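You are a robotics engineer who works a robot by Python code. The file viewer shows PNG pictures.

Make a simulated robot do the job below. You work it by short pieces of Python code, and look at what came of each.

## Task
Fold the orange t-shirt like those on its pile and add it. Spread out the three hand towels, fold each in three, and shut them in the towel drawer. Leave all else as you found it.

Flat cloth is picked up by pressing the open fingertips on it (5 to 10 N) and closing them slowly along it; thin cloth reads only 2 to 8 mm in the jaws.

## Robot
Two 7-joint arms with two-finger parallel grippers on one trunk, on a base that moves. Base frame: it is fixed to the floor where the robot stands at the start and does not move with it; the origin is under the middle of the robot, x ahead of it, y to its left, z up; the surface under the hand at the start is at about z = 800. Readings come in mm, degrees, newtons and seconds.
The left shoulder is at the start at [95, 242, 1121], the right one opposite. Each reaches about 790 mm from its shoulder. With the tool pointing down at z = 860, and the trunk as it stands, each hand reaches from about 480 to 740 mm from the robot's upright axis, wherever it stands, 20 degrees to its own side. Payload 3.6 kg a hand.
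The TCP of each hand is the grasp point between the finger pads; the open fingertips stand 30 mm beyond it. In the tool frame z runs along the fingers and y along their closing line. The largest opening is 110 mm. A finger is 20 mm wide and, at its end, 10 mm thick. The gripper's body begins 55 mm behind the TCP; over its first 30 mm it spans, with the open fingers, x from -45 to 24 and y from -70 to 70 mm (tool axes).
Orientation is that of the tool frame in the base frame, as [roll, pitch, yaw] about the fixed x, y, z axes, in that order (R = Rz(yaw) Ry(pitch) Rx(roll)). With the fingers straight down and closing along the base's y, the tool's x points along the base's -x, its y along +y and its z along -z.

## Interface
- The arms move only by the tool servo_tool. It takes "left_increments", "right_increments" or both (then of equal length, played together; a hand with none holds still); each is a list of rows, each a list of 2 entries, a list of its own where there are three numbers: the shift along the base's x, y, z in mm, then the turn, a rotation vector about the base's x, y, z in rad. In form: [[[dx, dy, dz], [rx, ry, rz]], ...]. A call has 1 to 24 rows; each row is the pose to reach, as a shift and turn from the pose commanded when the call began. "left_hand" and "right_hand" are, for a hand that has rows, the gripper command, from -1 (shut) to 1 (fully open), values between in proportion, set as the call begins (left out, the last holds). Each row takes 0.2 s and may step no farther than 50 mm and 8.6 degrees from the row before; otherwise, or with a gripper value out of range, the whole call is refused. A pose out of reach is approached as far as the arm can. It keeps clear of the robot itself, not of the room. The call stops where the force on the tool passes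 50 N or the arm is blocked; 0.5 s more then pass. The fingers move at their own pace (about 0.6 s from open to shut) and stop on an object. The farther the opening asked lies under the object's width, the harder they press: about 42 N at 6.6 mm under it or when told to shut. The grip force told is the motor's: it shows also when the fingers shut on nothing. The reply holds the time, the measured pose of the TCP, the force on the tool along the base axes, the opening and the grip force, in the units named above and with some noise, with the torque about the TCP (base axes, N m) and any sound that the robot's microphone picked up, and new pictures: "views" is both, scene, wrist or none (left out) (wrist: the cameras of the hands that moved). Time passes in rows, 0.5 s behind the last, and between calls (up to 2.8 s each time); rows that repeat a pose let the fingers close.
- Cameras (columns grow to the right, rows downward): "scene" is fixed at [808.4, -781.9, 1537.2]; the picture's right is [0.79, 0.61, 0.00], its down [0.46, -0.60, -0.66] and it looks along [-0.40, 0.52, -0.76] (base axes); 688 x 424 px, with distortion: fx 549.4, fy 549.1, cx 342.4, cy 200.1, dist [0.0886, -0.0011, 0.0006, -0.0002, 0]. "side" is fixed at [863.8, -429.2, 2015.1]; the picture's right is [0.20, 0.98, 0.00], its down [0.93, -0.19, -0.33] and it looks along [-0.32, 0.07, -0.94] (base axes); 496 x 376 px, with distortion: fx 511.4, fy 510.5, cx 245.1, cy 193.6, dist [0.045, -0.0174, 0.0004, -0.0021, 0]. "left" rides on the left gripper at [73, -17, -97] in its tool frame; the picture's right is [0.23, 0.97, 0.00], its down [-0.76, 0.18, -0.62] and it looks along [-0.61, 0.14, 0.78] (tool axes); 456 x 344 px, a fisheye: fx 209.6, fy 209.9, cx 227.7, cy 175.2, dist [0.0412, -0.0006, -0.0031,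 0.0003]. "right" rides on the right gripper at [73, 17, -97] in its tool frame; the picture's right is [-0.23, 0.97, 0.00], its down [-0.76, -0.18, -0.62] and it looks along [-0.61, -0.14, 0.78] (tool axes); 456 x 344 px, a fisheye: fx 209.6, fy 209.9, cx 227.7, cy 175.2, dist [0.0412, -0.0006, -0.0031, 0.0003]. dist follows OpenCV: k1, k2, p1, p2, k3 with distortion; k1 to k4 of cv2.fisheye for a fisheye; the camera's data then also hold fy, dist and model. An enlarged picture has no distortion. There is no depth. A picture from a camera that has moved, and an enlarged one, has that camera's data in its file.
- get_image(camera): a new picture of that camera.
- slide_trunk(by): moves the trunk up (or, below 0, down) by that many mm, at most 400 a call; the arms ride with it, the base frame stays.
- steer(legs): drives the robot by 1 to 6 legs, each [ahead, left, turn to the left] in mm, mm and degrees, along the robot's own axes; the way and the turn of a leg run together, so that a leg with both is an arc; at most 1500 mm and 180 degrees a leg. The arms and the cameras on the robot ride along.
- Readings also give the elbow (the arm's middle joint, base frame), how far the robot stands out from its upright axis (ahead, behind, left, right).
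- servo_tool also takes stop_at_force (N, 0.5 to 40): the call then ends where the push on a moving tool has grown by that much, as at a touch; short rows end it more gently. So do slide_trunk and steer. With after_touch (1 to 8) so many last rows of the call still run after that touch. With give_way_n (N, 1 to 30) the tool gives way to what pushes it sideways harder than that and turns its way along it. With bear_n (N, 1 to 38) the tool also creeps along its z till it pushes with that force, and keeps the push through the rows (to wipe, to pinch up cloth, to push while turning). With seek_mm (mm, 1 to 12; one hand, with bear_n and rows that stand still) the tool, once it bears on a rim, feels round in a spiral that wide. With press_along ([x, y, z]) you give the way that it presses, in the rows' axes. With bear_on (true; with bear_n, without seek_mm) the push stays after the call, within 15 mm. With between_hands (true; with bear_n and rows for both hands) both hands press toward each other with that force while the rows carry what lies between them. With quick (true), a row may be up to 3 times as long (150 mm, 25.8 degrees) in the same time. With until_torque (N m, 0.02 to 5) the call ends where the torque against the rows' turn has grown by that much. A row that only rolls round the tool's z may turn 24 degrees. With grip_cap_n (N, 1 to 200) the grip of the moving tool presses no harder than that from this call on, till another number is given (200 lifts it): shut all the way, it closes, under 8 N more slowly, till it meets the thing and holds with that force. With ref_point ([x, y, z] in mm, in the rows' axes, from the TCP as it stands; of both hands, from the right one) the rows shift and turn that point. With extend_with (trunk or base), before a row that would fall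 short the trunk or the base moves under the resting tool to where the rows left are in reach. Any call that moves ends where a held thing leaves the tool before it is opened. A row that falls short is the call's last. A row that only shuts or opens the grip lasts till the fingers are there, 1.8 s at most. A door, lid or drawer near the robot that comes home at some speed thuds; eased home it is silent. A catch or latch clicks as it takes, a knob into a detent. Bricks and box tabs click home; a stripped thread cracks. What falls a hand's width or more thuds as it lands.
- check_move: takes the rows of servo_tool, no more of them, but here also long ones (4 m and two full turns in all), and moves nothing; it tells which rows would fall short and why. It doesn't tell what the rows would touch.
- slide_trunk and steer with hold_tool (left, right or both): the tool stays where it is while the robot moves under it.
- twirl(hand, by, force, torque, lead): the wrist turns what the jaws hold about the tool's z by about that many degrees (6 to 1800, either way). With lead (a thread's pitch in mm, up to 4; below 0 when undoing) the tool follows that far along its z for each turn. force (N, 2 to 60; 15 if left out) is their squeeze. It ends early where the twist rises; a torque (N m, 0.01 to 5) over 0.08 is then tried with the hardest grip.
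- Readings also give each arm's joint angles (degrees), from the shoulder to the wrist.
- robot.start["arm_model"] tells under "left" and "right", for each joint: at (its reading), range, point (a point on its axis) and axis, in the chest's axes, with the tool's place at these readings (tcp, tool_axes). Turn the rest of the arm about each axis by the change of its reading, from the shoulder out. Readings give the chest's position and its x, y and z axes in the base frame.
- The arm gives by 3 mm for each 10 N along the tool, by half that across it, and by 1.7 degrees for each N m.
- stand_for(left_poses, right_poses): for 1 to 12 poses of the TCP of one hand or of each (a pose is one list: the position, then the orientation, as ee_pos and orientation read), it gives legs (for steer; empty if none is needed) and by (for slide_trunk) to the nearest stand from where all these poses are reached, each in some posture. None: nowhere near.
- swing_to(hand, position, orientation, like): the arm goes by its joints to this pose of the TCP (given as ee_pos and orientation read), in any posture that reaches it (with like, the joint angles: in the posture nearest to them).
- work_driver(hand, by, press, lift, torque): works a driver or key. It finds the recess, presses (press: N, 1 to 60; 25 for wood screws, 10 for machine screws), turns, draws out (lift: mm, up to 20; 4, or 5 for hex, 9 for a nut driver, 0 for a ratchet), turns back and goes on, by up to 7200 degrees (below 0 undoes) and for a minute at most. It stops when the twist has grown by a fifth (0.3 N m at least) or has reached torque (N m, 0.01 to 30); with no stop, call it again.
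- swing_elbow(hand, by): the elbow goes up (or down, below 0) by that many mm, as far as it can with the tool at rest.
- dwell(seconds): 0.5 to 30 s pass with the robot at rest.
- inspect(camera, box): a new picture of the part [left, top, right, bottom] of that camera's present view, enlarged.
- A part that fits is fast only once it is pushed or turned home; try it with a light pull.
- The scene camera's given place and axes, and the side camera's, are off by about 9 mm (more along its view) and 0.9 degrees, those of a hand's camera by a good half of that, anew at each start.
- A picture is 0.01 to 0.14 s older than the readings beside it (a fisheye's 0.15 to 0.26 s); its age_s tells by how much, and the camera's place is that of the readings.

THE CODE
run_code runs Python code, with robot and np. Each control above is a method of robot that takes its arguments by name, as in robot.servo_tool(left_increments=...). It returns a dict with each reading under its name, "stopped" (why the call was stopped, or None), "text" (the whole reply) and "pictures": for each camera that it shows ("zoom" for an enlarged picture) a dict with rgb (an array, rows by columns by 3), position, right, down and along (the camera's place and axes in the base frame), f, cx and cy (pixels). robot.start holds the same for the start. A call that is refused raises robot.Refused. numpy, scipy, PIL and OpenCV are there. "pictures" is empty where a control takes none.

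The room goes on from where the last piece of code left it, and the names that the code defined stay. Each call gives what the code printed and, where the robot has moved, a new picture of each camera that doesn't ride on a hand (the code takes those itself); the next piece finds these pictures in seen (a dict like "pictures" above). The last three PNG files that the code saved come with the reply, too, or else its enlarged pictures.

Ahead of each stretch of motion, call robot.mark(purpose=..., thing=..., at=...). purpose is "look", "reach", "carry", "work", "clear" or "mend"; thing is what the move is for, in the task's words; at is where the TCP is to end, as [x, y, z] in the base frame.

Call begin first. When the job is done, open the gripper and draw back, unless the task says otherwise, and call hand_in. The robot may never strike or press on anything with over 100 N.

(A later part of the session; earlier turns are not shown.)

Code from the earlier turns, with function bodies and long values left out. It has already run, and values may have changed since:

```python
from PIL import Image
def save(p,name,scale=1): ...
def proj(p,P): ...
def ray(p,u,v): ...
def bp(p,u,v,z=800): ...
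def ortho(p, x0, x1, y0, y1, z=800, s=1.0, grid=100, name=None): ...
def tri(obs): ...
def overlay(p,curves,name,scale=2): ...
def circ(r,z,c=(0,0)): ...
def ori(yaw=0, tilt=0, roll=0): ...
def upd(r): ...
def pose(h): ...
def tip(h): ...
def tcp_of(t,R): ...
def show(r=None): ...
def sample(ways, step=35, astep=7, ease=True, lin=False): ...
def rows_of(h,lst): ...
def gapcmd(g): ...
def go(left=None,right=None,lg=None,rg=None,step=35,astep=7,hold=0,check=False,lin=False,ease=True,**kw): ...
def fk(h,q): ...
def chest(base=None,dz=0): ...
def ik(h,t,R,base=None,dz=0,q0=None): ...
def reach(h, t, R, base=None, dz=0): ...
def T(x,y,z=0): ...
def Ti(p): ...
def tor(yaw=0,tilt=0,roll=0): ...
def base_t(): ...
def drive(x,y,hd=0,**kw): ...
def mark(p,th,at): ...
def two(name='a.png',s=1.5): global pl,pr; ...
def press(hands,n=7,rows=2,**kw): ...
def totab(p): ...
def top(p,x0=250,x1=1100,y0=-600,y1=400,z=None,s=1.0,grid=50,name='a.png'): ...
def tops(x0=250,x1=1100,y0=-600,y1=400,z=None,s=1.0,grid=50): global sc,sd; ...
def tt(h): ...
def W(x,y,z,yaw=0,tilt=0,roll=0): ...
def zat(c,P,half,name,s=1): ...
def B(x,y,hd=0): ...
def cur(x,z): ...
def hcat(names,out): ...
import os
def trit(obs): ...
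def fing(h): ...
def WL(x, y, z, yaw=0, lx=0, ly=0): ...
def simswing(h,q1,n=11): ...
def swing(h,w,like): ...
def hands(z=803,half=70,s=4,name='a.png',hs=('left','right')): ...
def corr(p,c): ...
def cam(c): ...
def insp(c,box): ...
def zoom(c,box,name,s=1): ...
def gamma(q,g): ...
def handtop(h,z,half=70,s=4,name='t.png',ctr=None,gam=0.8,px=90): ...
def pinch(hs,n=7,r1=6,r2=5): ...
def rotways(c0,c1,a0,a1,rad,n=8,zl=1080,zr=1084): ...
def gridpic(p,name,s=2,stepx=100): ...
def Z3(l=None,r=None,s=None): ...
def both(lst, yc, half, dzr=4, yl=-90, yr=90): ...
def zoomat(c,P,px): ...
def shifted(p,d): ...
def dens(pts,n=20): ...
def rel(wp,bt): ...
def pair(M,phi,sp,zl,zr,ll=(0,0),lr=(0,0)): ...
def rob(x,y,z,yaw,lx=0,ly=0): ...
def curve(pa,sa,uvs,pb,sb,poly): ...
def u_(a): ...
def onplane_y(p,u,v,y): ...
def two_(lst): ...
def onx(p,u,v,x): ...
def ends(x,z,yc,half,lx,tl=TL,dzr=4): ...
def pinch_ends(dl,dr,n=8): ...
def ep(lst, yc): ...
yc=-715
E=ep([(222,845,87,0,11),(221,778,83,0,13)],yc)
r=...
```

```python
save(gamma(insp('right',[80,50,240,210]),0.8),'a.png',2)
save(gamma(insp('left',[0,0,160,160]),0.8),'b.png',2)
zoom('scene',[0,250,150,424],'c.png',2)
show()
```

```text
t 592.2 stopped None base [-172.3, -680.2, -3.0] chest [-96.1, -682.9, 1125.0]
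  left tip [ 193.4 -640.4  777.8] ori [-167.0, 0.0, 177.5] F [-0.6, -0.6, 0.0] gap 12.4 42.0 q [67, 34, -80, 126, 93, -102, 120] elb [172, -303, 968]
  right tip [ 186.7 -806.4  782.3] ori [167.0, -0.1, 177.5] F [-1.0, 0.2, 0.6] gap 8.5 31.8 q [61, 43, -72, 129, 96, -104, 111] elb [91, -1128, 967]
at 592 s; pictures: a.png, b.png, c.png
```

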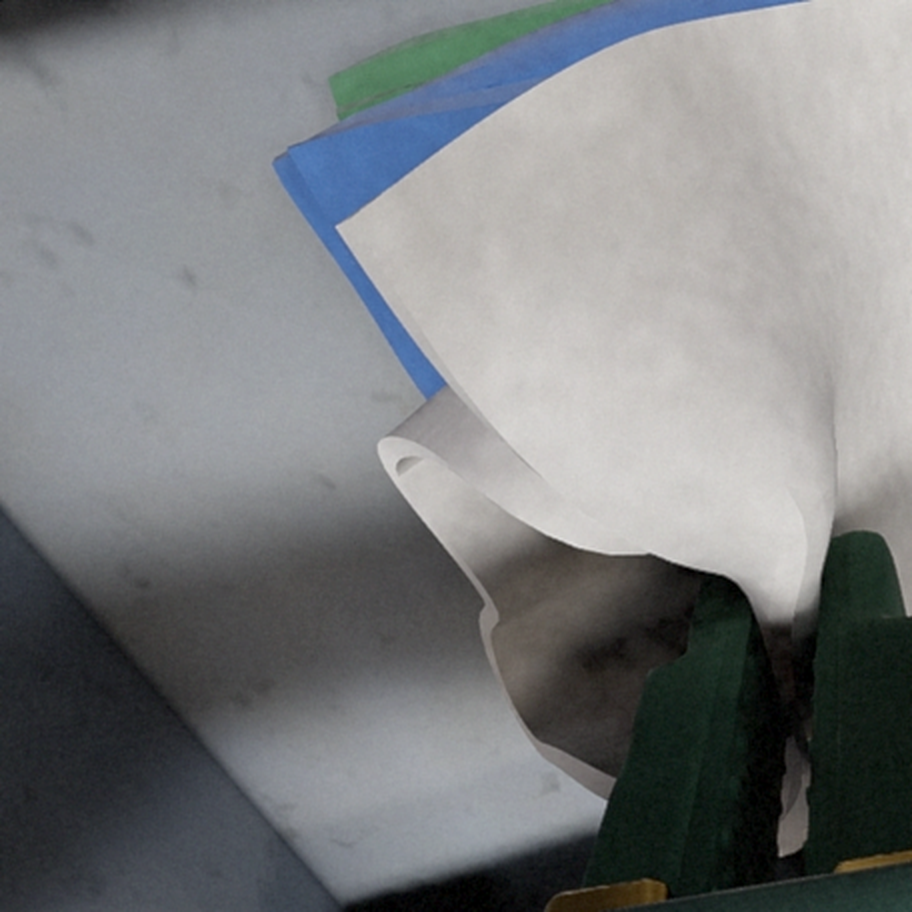

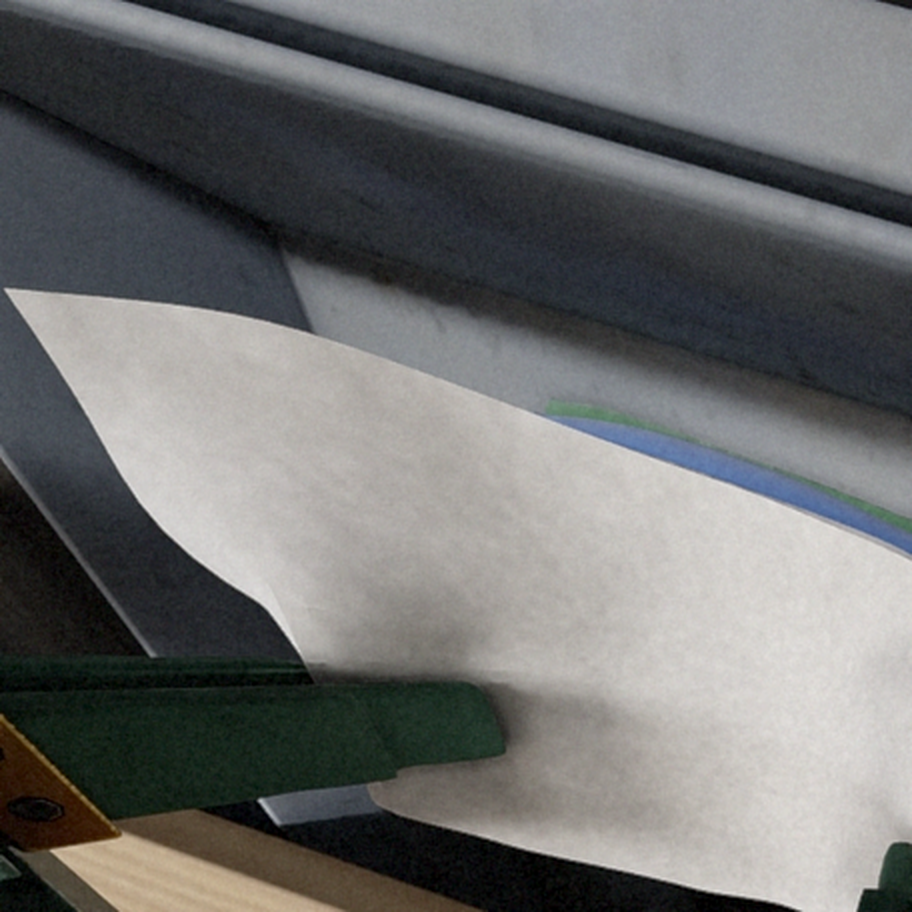

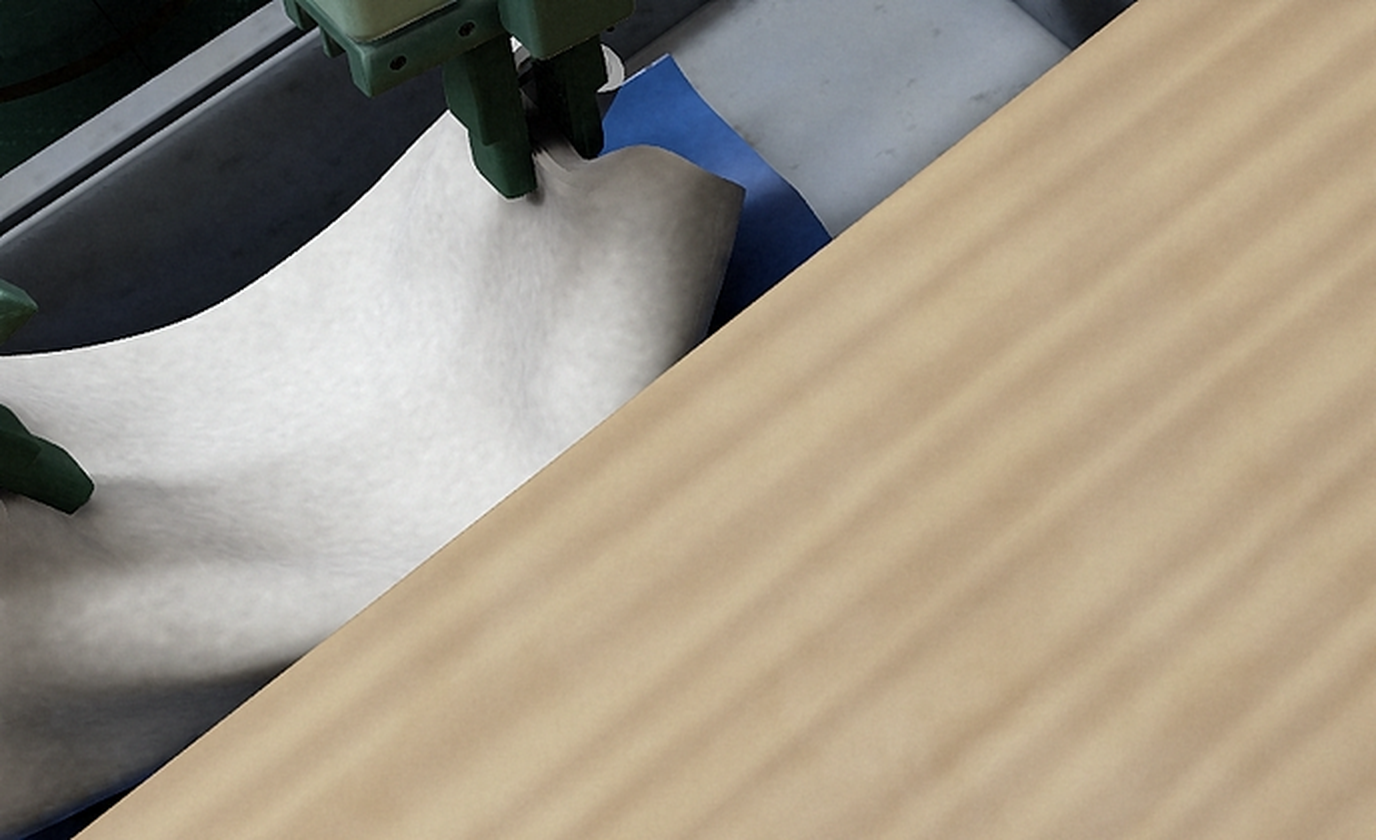

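```python
yc=-711
r=go(**ep([(221,740,91,0,8),(221,703,101,0,4)],yc),step=14,stop_at_force=5)
show()
two('a.png'); zoom('side',[0,60,210,200],'b.png',2)
```

```text
t 595.8 stopped None base [-172.3, -680.2, -3.0] chest [-96.1, -682.9, 1125.0]
  left tip [ 194.5 -618.9  703.6] ori [-176.2, 0.1, 177.5] F [-0.8, -0.2, 1.0] gap 12.7 42.3 q [62, 32, -86, 117, 85, -104, 118] elb [162, -317, 943]
  right tip [ 185.9 -821.1  707.4] ori [176.1, 0.2, 177.4] F [-0.8, -0.3, 1.6] gap 8.5 32.3 q [57, 39, -79, 121, 85, -106, 111] elb [86, -1108, 939]
at 596 s; pictures: scene, side, a.png, b.png
```

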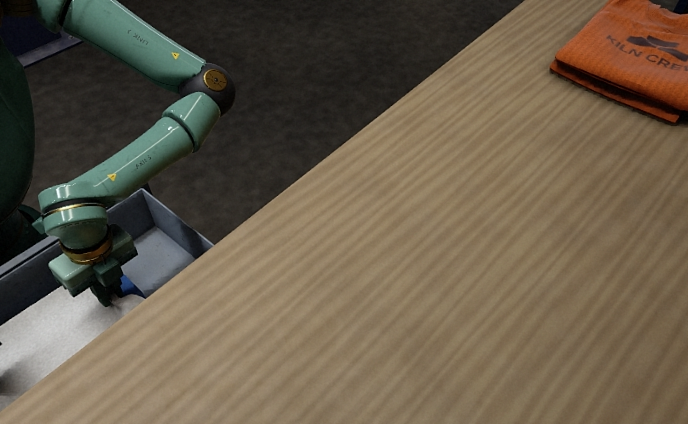

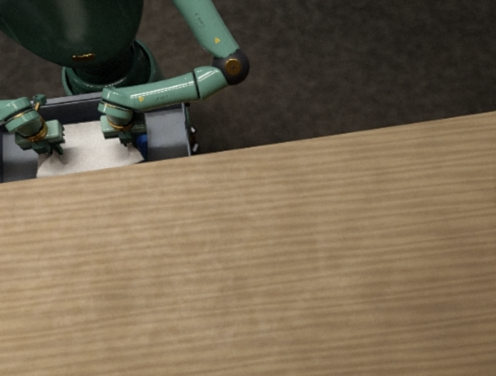

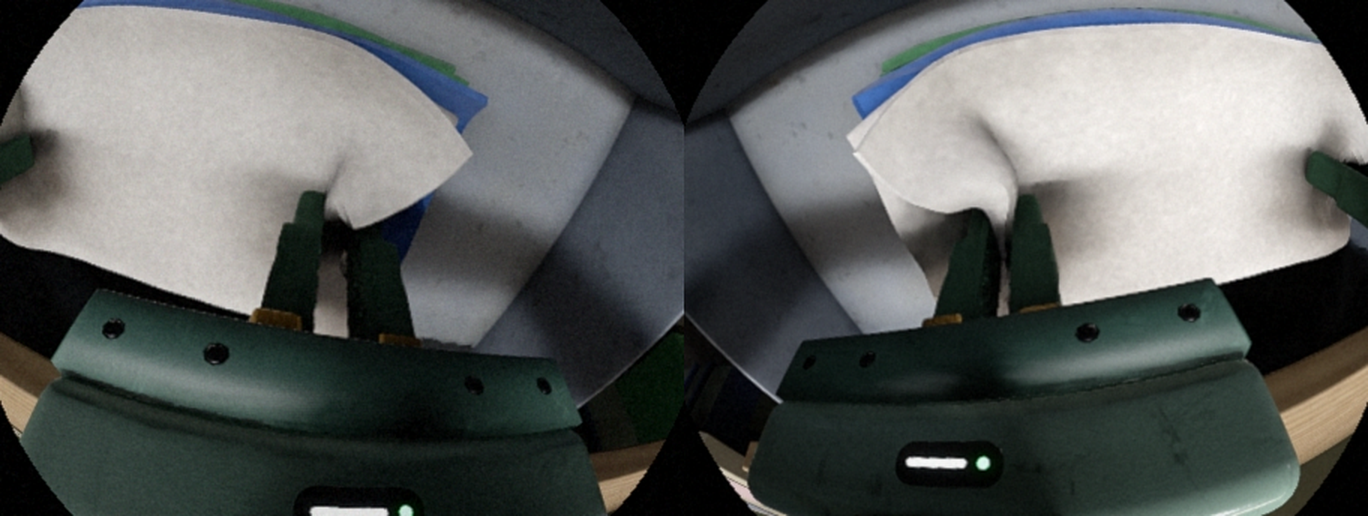

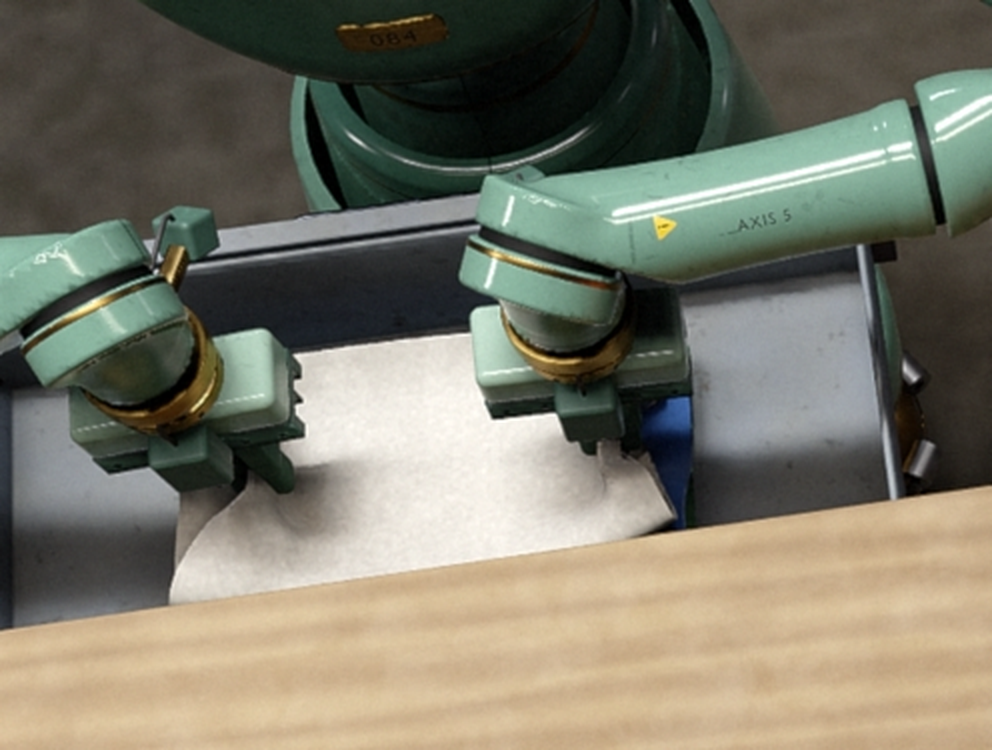

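```python
mark('clear','white hand towel',T(221,yc,800))
r=go(**ep([(221,703,113,0,4),(221,706,127,0,4)],yc),lg=62,rg=62,step=9,hold=1,lin=True)
show()
two('a.png'); zoom('side',[0,80,180,190],'b.png',2.4)
```

```text
t 597.5 stopped None base [-172.3, -680.2, -3.0] chest [-96.0, -682.9, 1125.0]
  left tip [ 195.8 -592.6  705.7] ori [-175.8, -0.4, 177.6] F [-0.6, -0.3, 0.1] gap 62.3 0.5 q [62, 37, -86, 120, 85, -102, 115] elb [152, -292, 950]
  right tip [ 184.9 -845.9  709.4] ori [175.9, 0.2, 177.9] F [-1.0, -0.2, 0.6] gap 62.3 0.0 q [56, 43, -78, 122, 85, -104, 107] elb [73, -1129, 948]
at 597 s; pictures: scene, side, a.png, b.png
```

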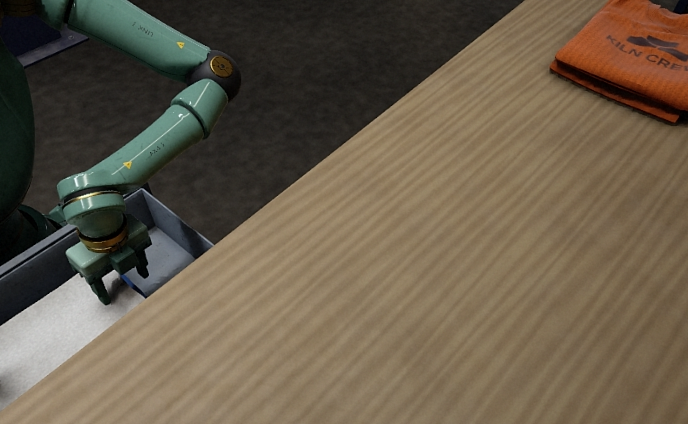

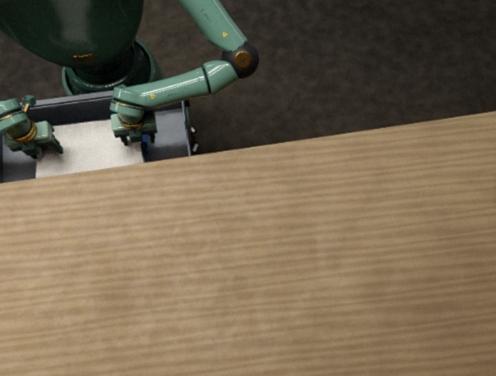

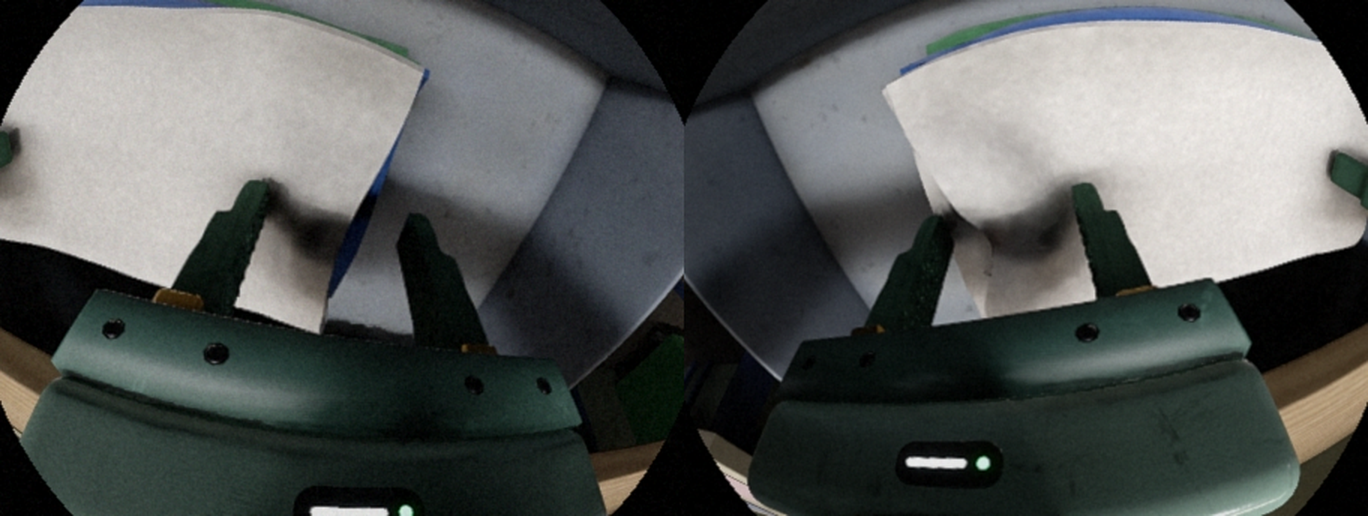

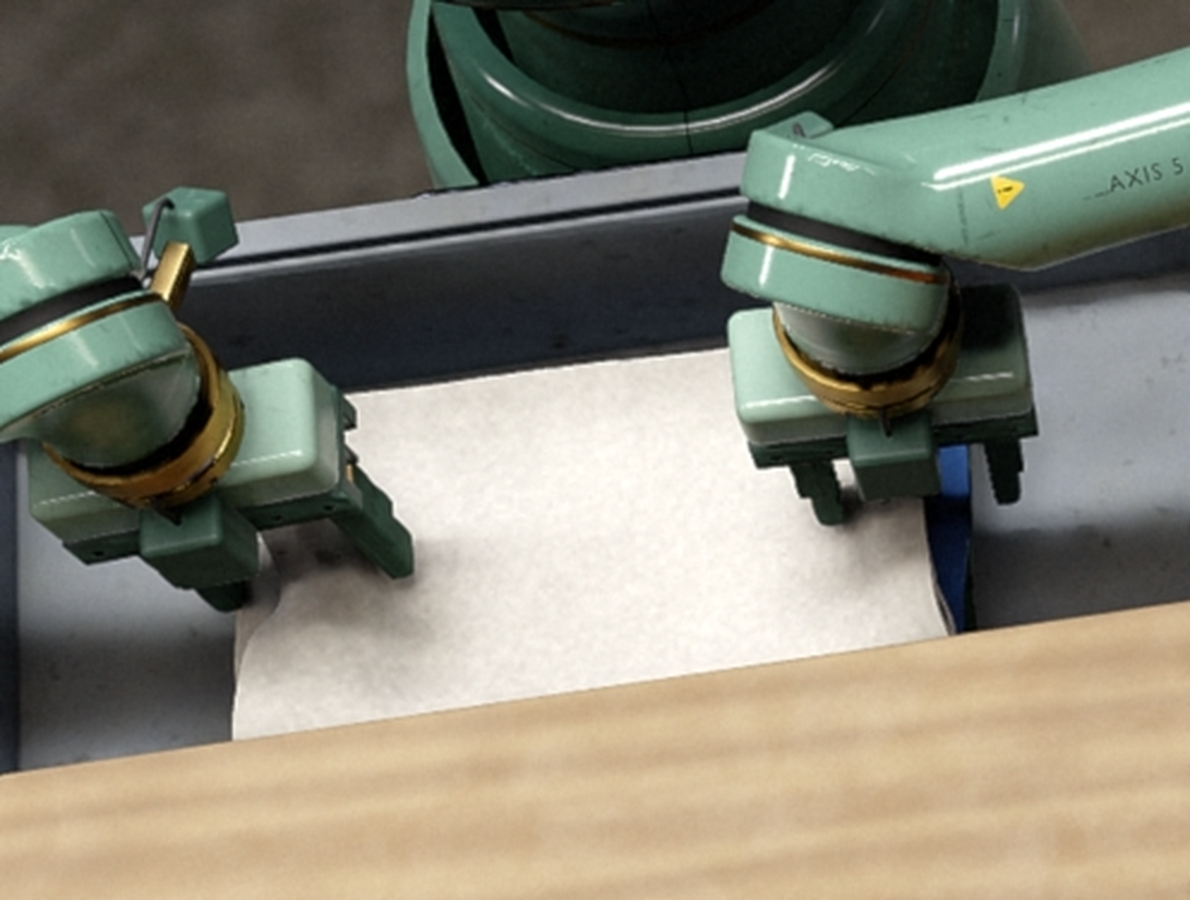

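```python
mark('work','white hand towel',T(224,yc-180,708))
r=go(left=[WL(224,yc+145,705,0,0,-4),WL(226,yc+160,705,0,0,-4)],right=[WL(226,yc-155,708,0,0,4),WL(229,yc-180,707,0,0,4)],step=12,lin=True)
show()
mark('clear','white hand towel',T(221,yc-160,810))
r=go(left=[WL(225,yc+161,745,0,0,-3),WL(221,yc+160,806,0,0,-2)],right=[WL(228,yc-180,748,0,0,3),WL(221,yc-160,810,0,0,2)],step=30)
show()
two('a.png'); zoom('side',[0,80,180,190],'b.png',2.4)
```

```text
t 599.0 stopped None base [-172.3, -680.2, -3.0] chest [-96.3, -682.7, 1124.9]
  left tip [ 202.6 -560.1  704.4] ori [-175.8, 0.3, 177.5] F [-0.4, -0.5, 0.1] gap 62.3 0.1 q [61, 43, -84, 121, 84, -99, 109] elb [137, -264, 959]
  right tip [ 190.9 -900.2  706.9] ori [176.2, -0.1, 177.4] F [-1.2, 0.8, 0.9] gap 62.3 0.5 q [54, 52, -75, 122, 85, -98, 97] elb [46, -1162, 968]
t 600.5 stopped None base [-172.3, -680.2, -3.0] chest [-96.2, -682.8, 1125.0]
  left tip [ 197.7 -559.8  806.5] ori [-178.0, -0.2, 177.6] F [-0.5, -0.2, 0.3] gap 62.3 0.1 q [76, 43, -83, 132, 106, -113, 125] elb [172, -264, 1017]
  right tip [ 183.6 -880.3  810.5] ori [178.0, -0.1, 177.5] F [-0.9, -0.3, 0.6] gap 62.3 0.1 q [71, 51, -76, 134, 107, -114, 116] elb [86, -1160, 1015]
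at 600 s; pictures: scene, side, a.png, b.png
```

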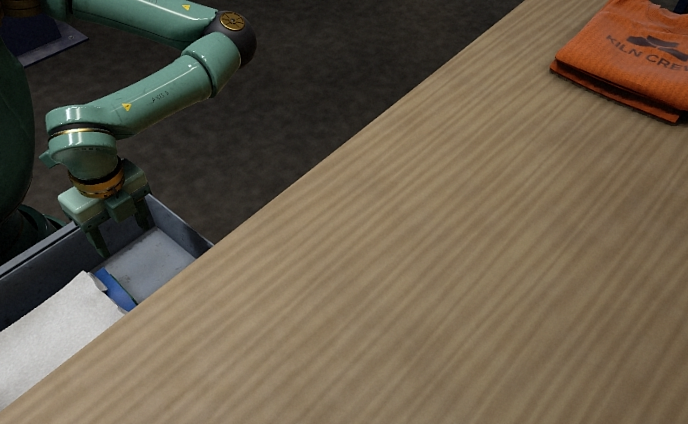

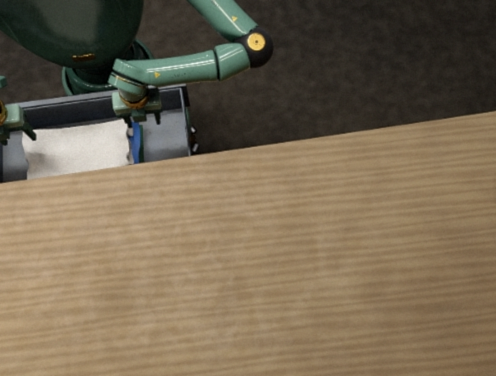

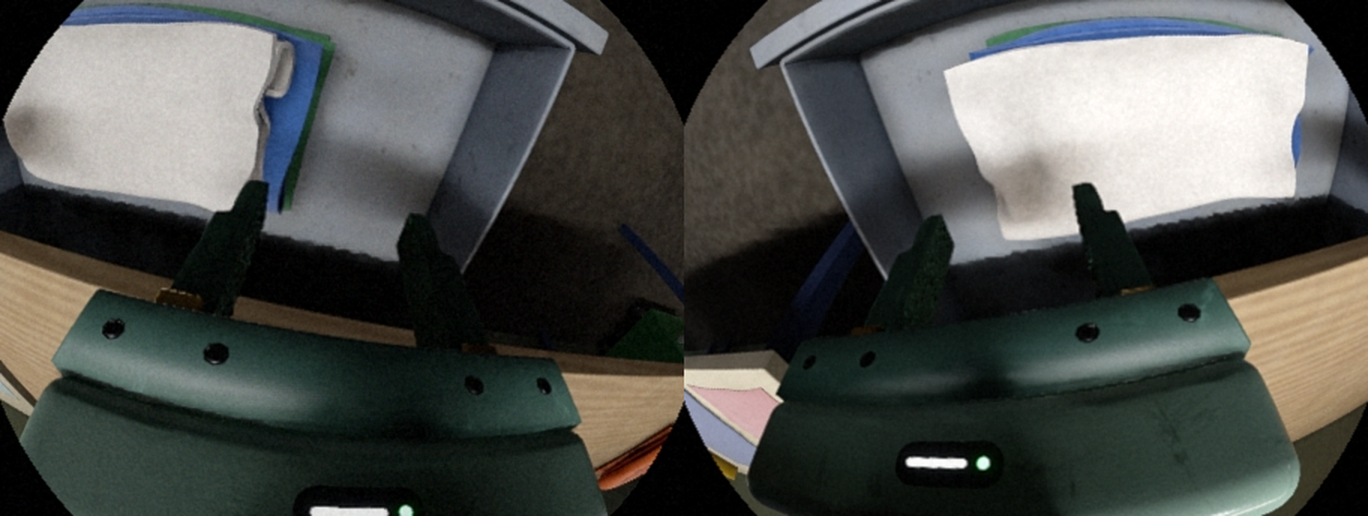

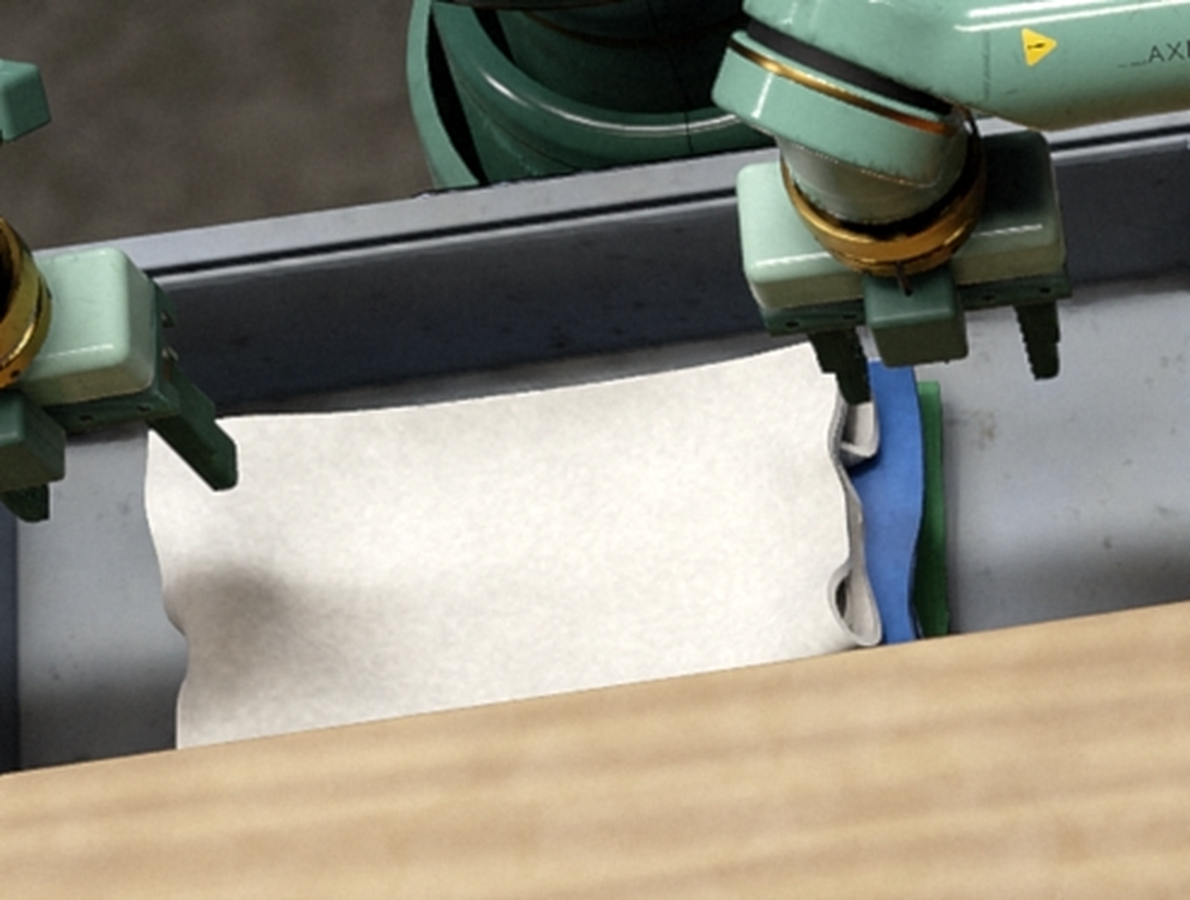

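```python
zl=insp('left',[100,0,260,160]); save(gamma(zl,0.9),'a.png',2)
zr=insp('right',[140,10,300,170]); save(gamma(zr,0.9),'b.png',2)
pl=cam('left'); pr=cam('right'); ps=insp('side',[0,80,180,190])
top(pl,100,360,-980,-520,z=705,s=1.5,grid=20,name='t1.png'); top(pr,100,360,-980,-520,z=705,s=1.5,grid=20,name='t2.png'); top(ps,100,360,-980,-520,z=705,s=1.5,grid=20,name='t3.png')
ims=[Image.open(n) for n in ('t1.png','t2.png','t3.png')]
I=Image.new('RGB',(ims[0].width*2,ims[0].height*2)); I.paste(ims[0],(0,0)); I.paste(ims[1],(ims[0].width,0)); I.paste(ims[2],(0,ims[0].height)); I.save('c.png')
for n in ('t1.png','t2.png','t3.png'): os.remove(n)
```

```text
at 600 s; pictures: a.png, b.png, c.png
```

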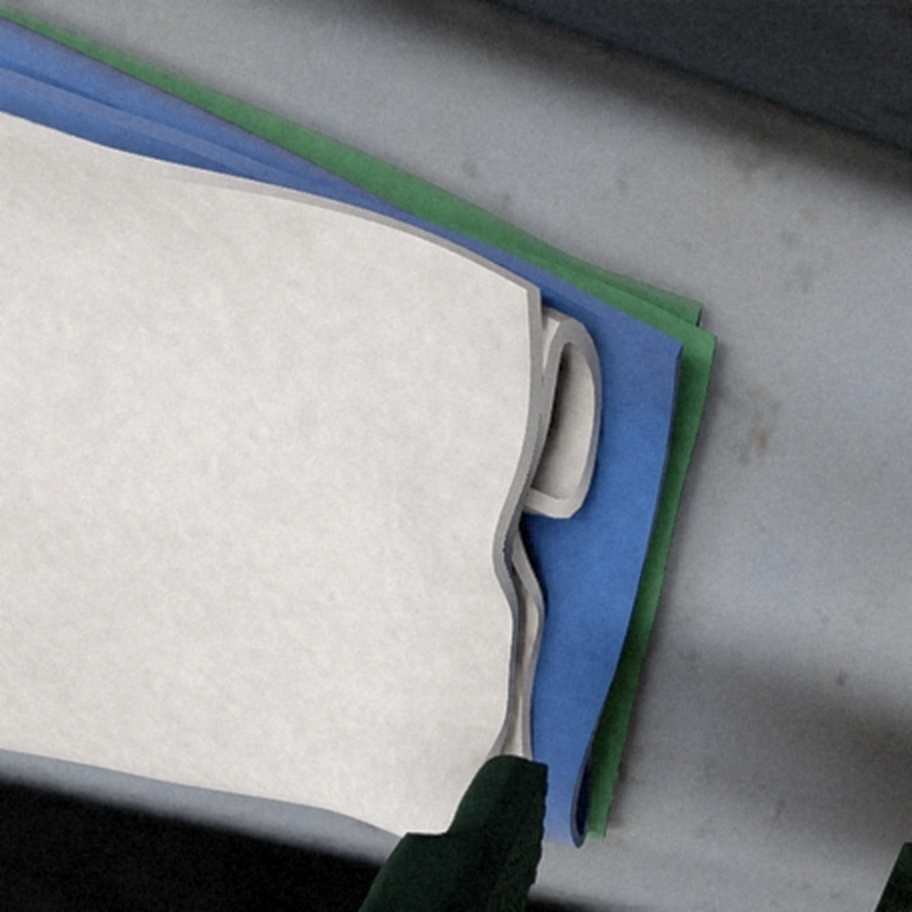

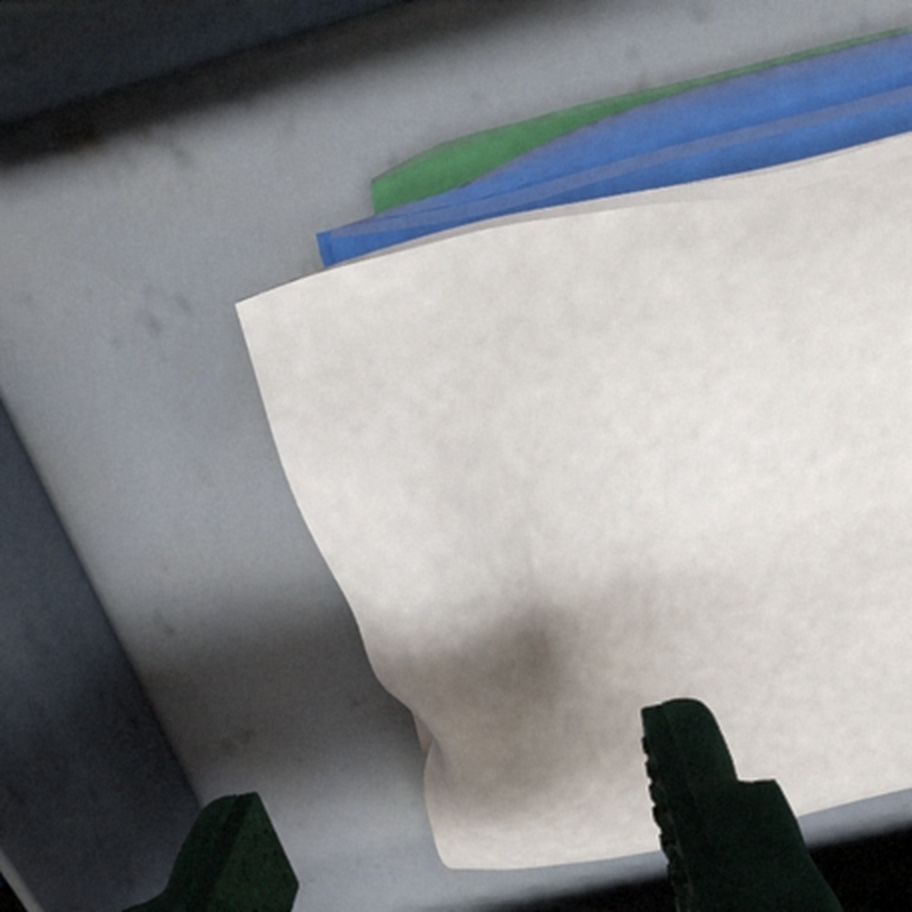

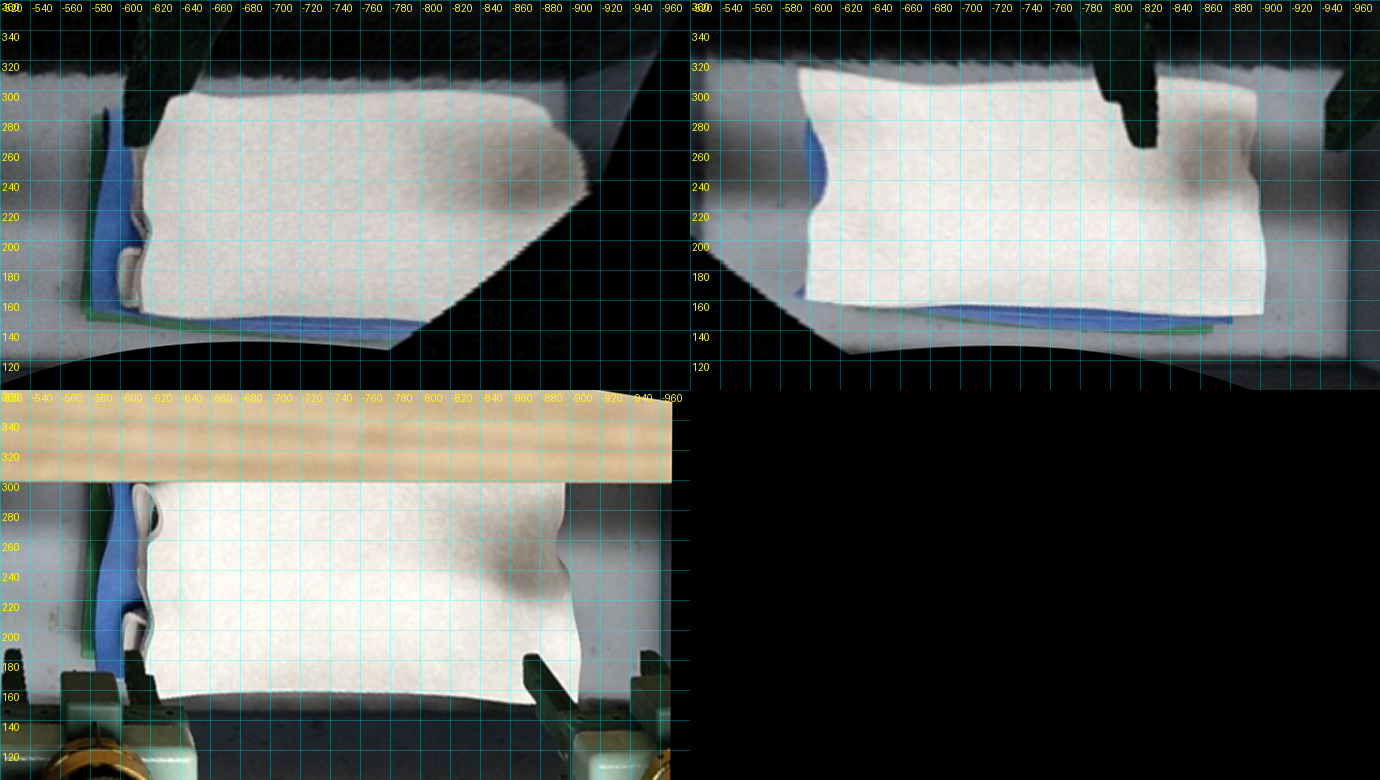

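```python
sc=cam('scene'); print('stand behind',Ti(bp(sc,88,40,0)).round(),Ti(bp(sc,0,80,0)).round())
mark('reach','towel drawer',T(68,-724,742))
r=drive(-320,-520,0); show(); print(tt('left'),tt('right'))
two('a.png'); zoom('side',[0,60,210,200],'b.png',2)
```

```text
stand behind [-1606.   275.     0.] [-1613.  -150.     0.]
drive -> [-3.183e+02 -5.154e+02 -4.000e-01] None
t 602.5 stopped None base [-340.0, -501.3, -2.9] chest [-262.1, -506.2, 1124.9]
  left tip [  30.6 -382.4  806.2] ori [-178.0, -0.3, 177.8] F [-0.8, -0.5, 0.1] gap 62.3 0.0 q [76, 43, -83, 132, 106, -112, 125] elb [4, -86, 1017]
  right tip [  18.3 -703.   809.9] ori [178.0, -0.1, 177.6] F [-0.9, 0.0, 1.3] gap 62.3 0.2 q [71, 51, -76, 134, 107, -114, 116] elb [-79, -983, 1015]
[  46.92334304 -380.78240042  806.21868617] [  48.32429641 -701.52725925  809.91832085]
at 603 s; pictures: scene, side, a.png, b.png
```

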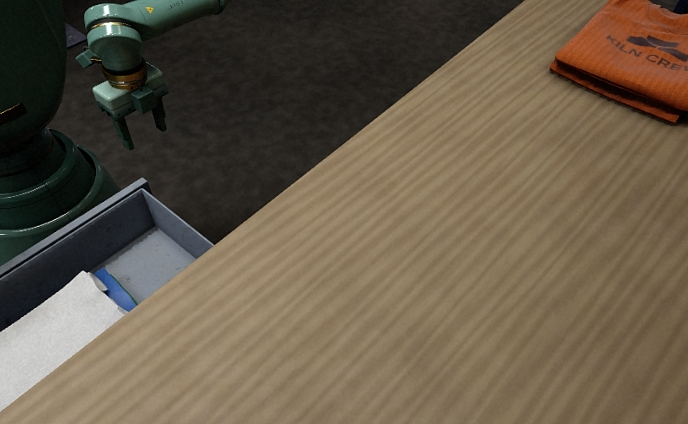

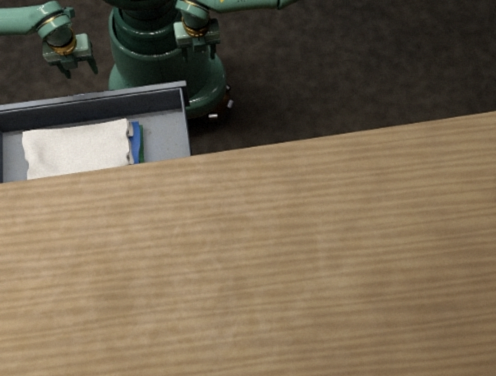

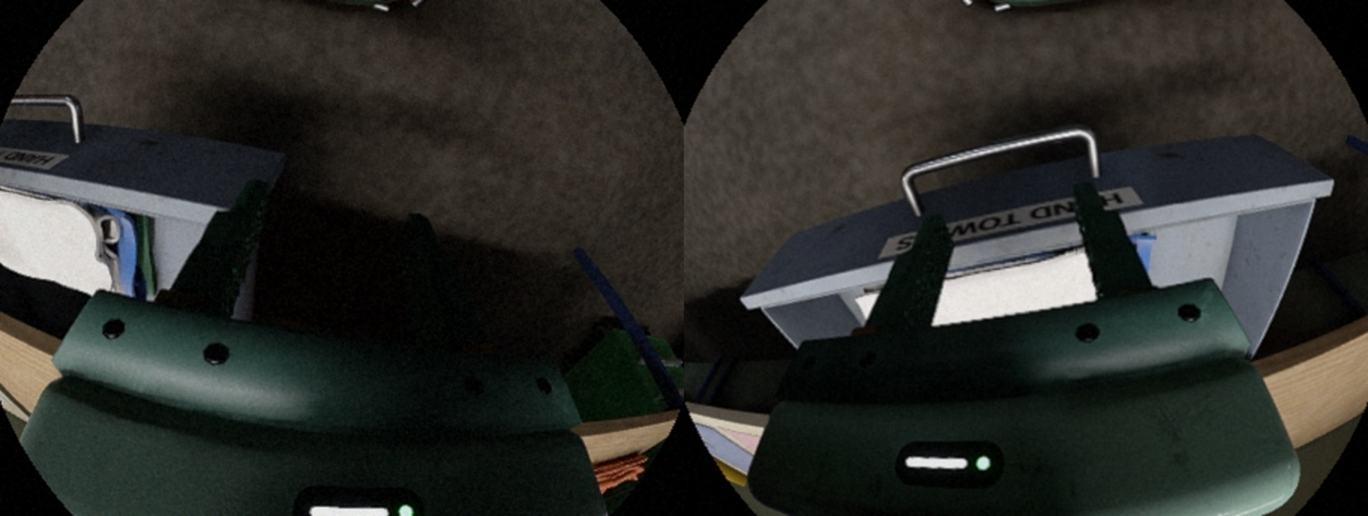

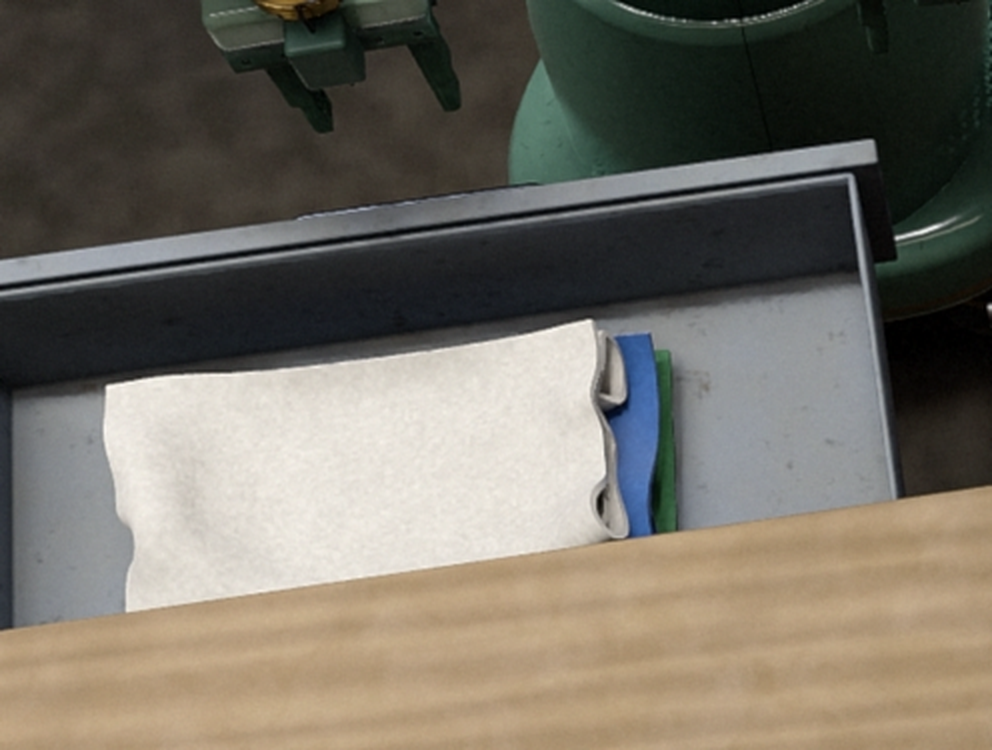

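```python
zl=insp('left',[10,110,120,220]); save(gamma(zl,0.8),'a.png',2)
zs=insp('side',[100,105,170,175]); save(zs,'b.png',2)
A=[WL(55,-712,775,0,10,0),WL(68,-722,742,0,22,0)]
r=go(right=A+[WL(200,-722,742,0,26,0),WL(335,-722,742,0,30,0)],check=True)
```

```text
12 rows: every row is in reach
at 603 s; pictures: scene, side, a.png, b.png
```

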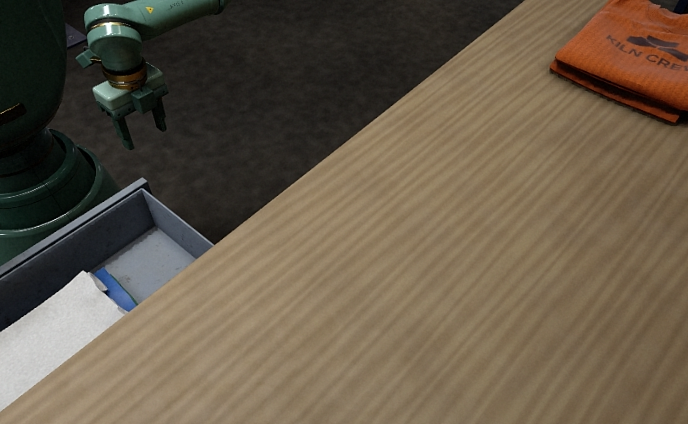

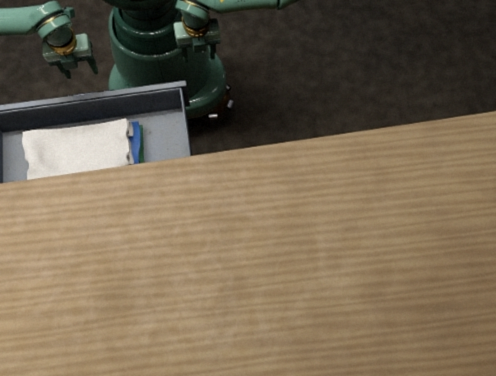

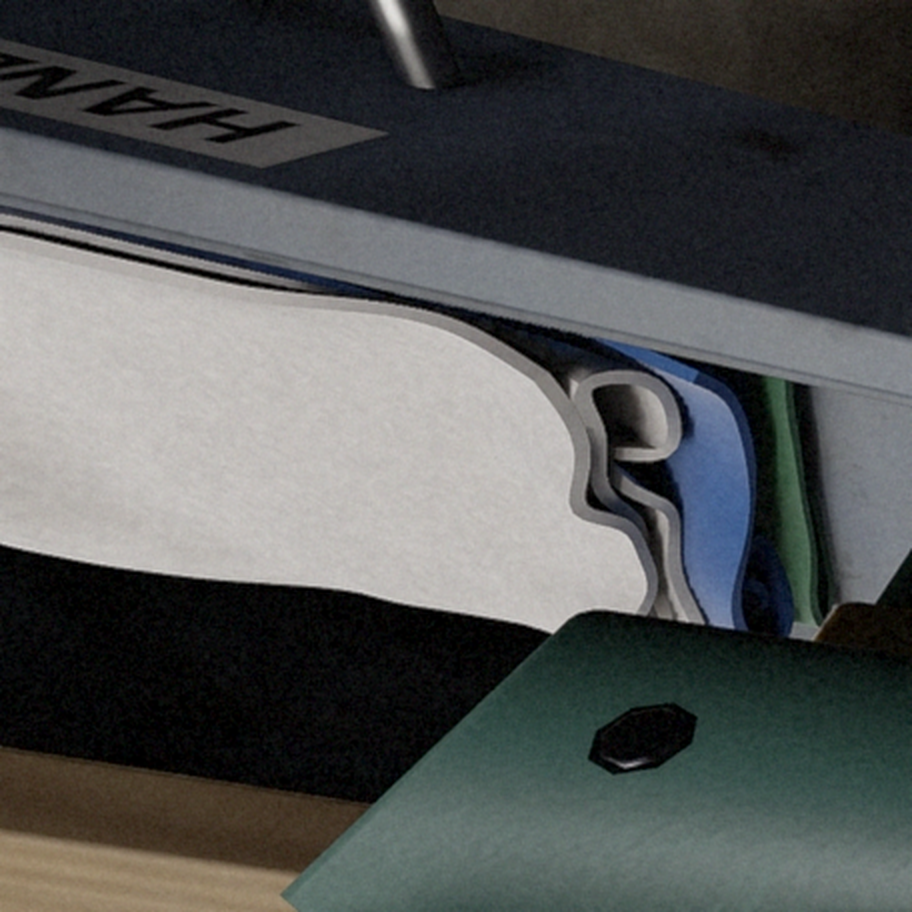

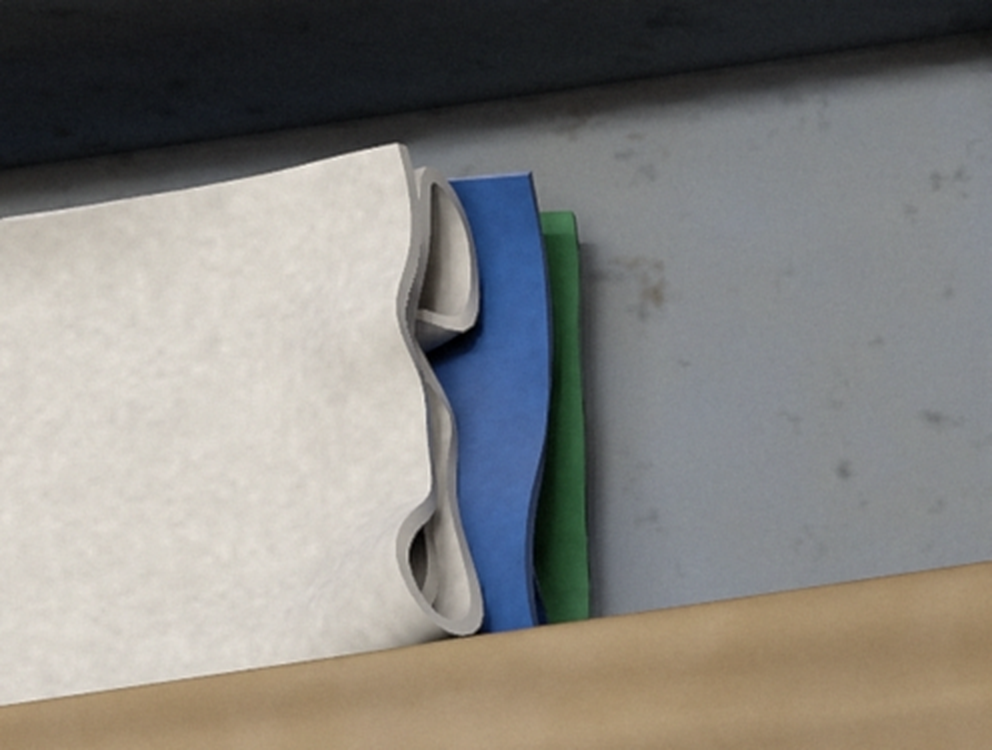

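```python
print('ridge',trit([(zl,572/2,503/2),(zs,398/2,305/2)]))
print('loop bottom',trit([(zl,672/2,455/2),(zs,474/2,327/2)]))
print('blue corner',trit([(zl,700/2,374/2),(zs,531/2,174/2)]))
print('white corner',trit([(zl,440/2,312/2),(zs,402/2,144/2)]))
zc=insp('scene',[0,240,170,424]); save(zc,'a.png',2.2)
```

```text
ridge (array([ 205.4, -621.5,  712.8]), [0.6, 0.6])
loop bottom (array([ 200.7, -607.1,  685.1]), [0.8, 0.8])
blue corner (array([ 160. , -586.6,  688.5]), [0.0, 0.0])
white corner (array([ 146.1, -627. ,  707. ]), [12.5, 12.5])
at 603 s; pictures: a.png
```

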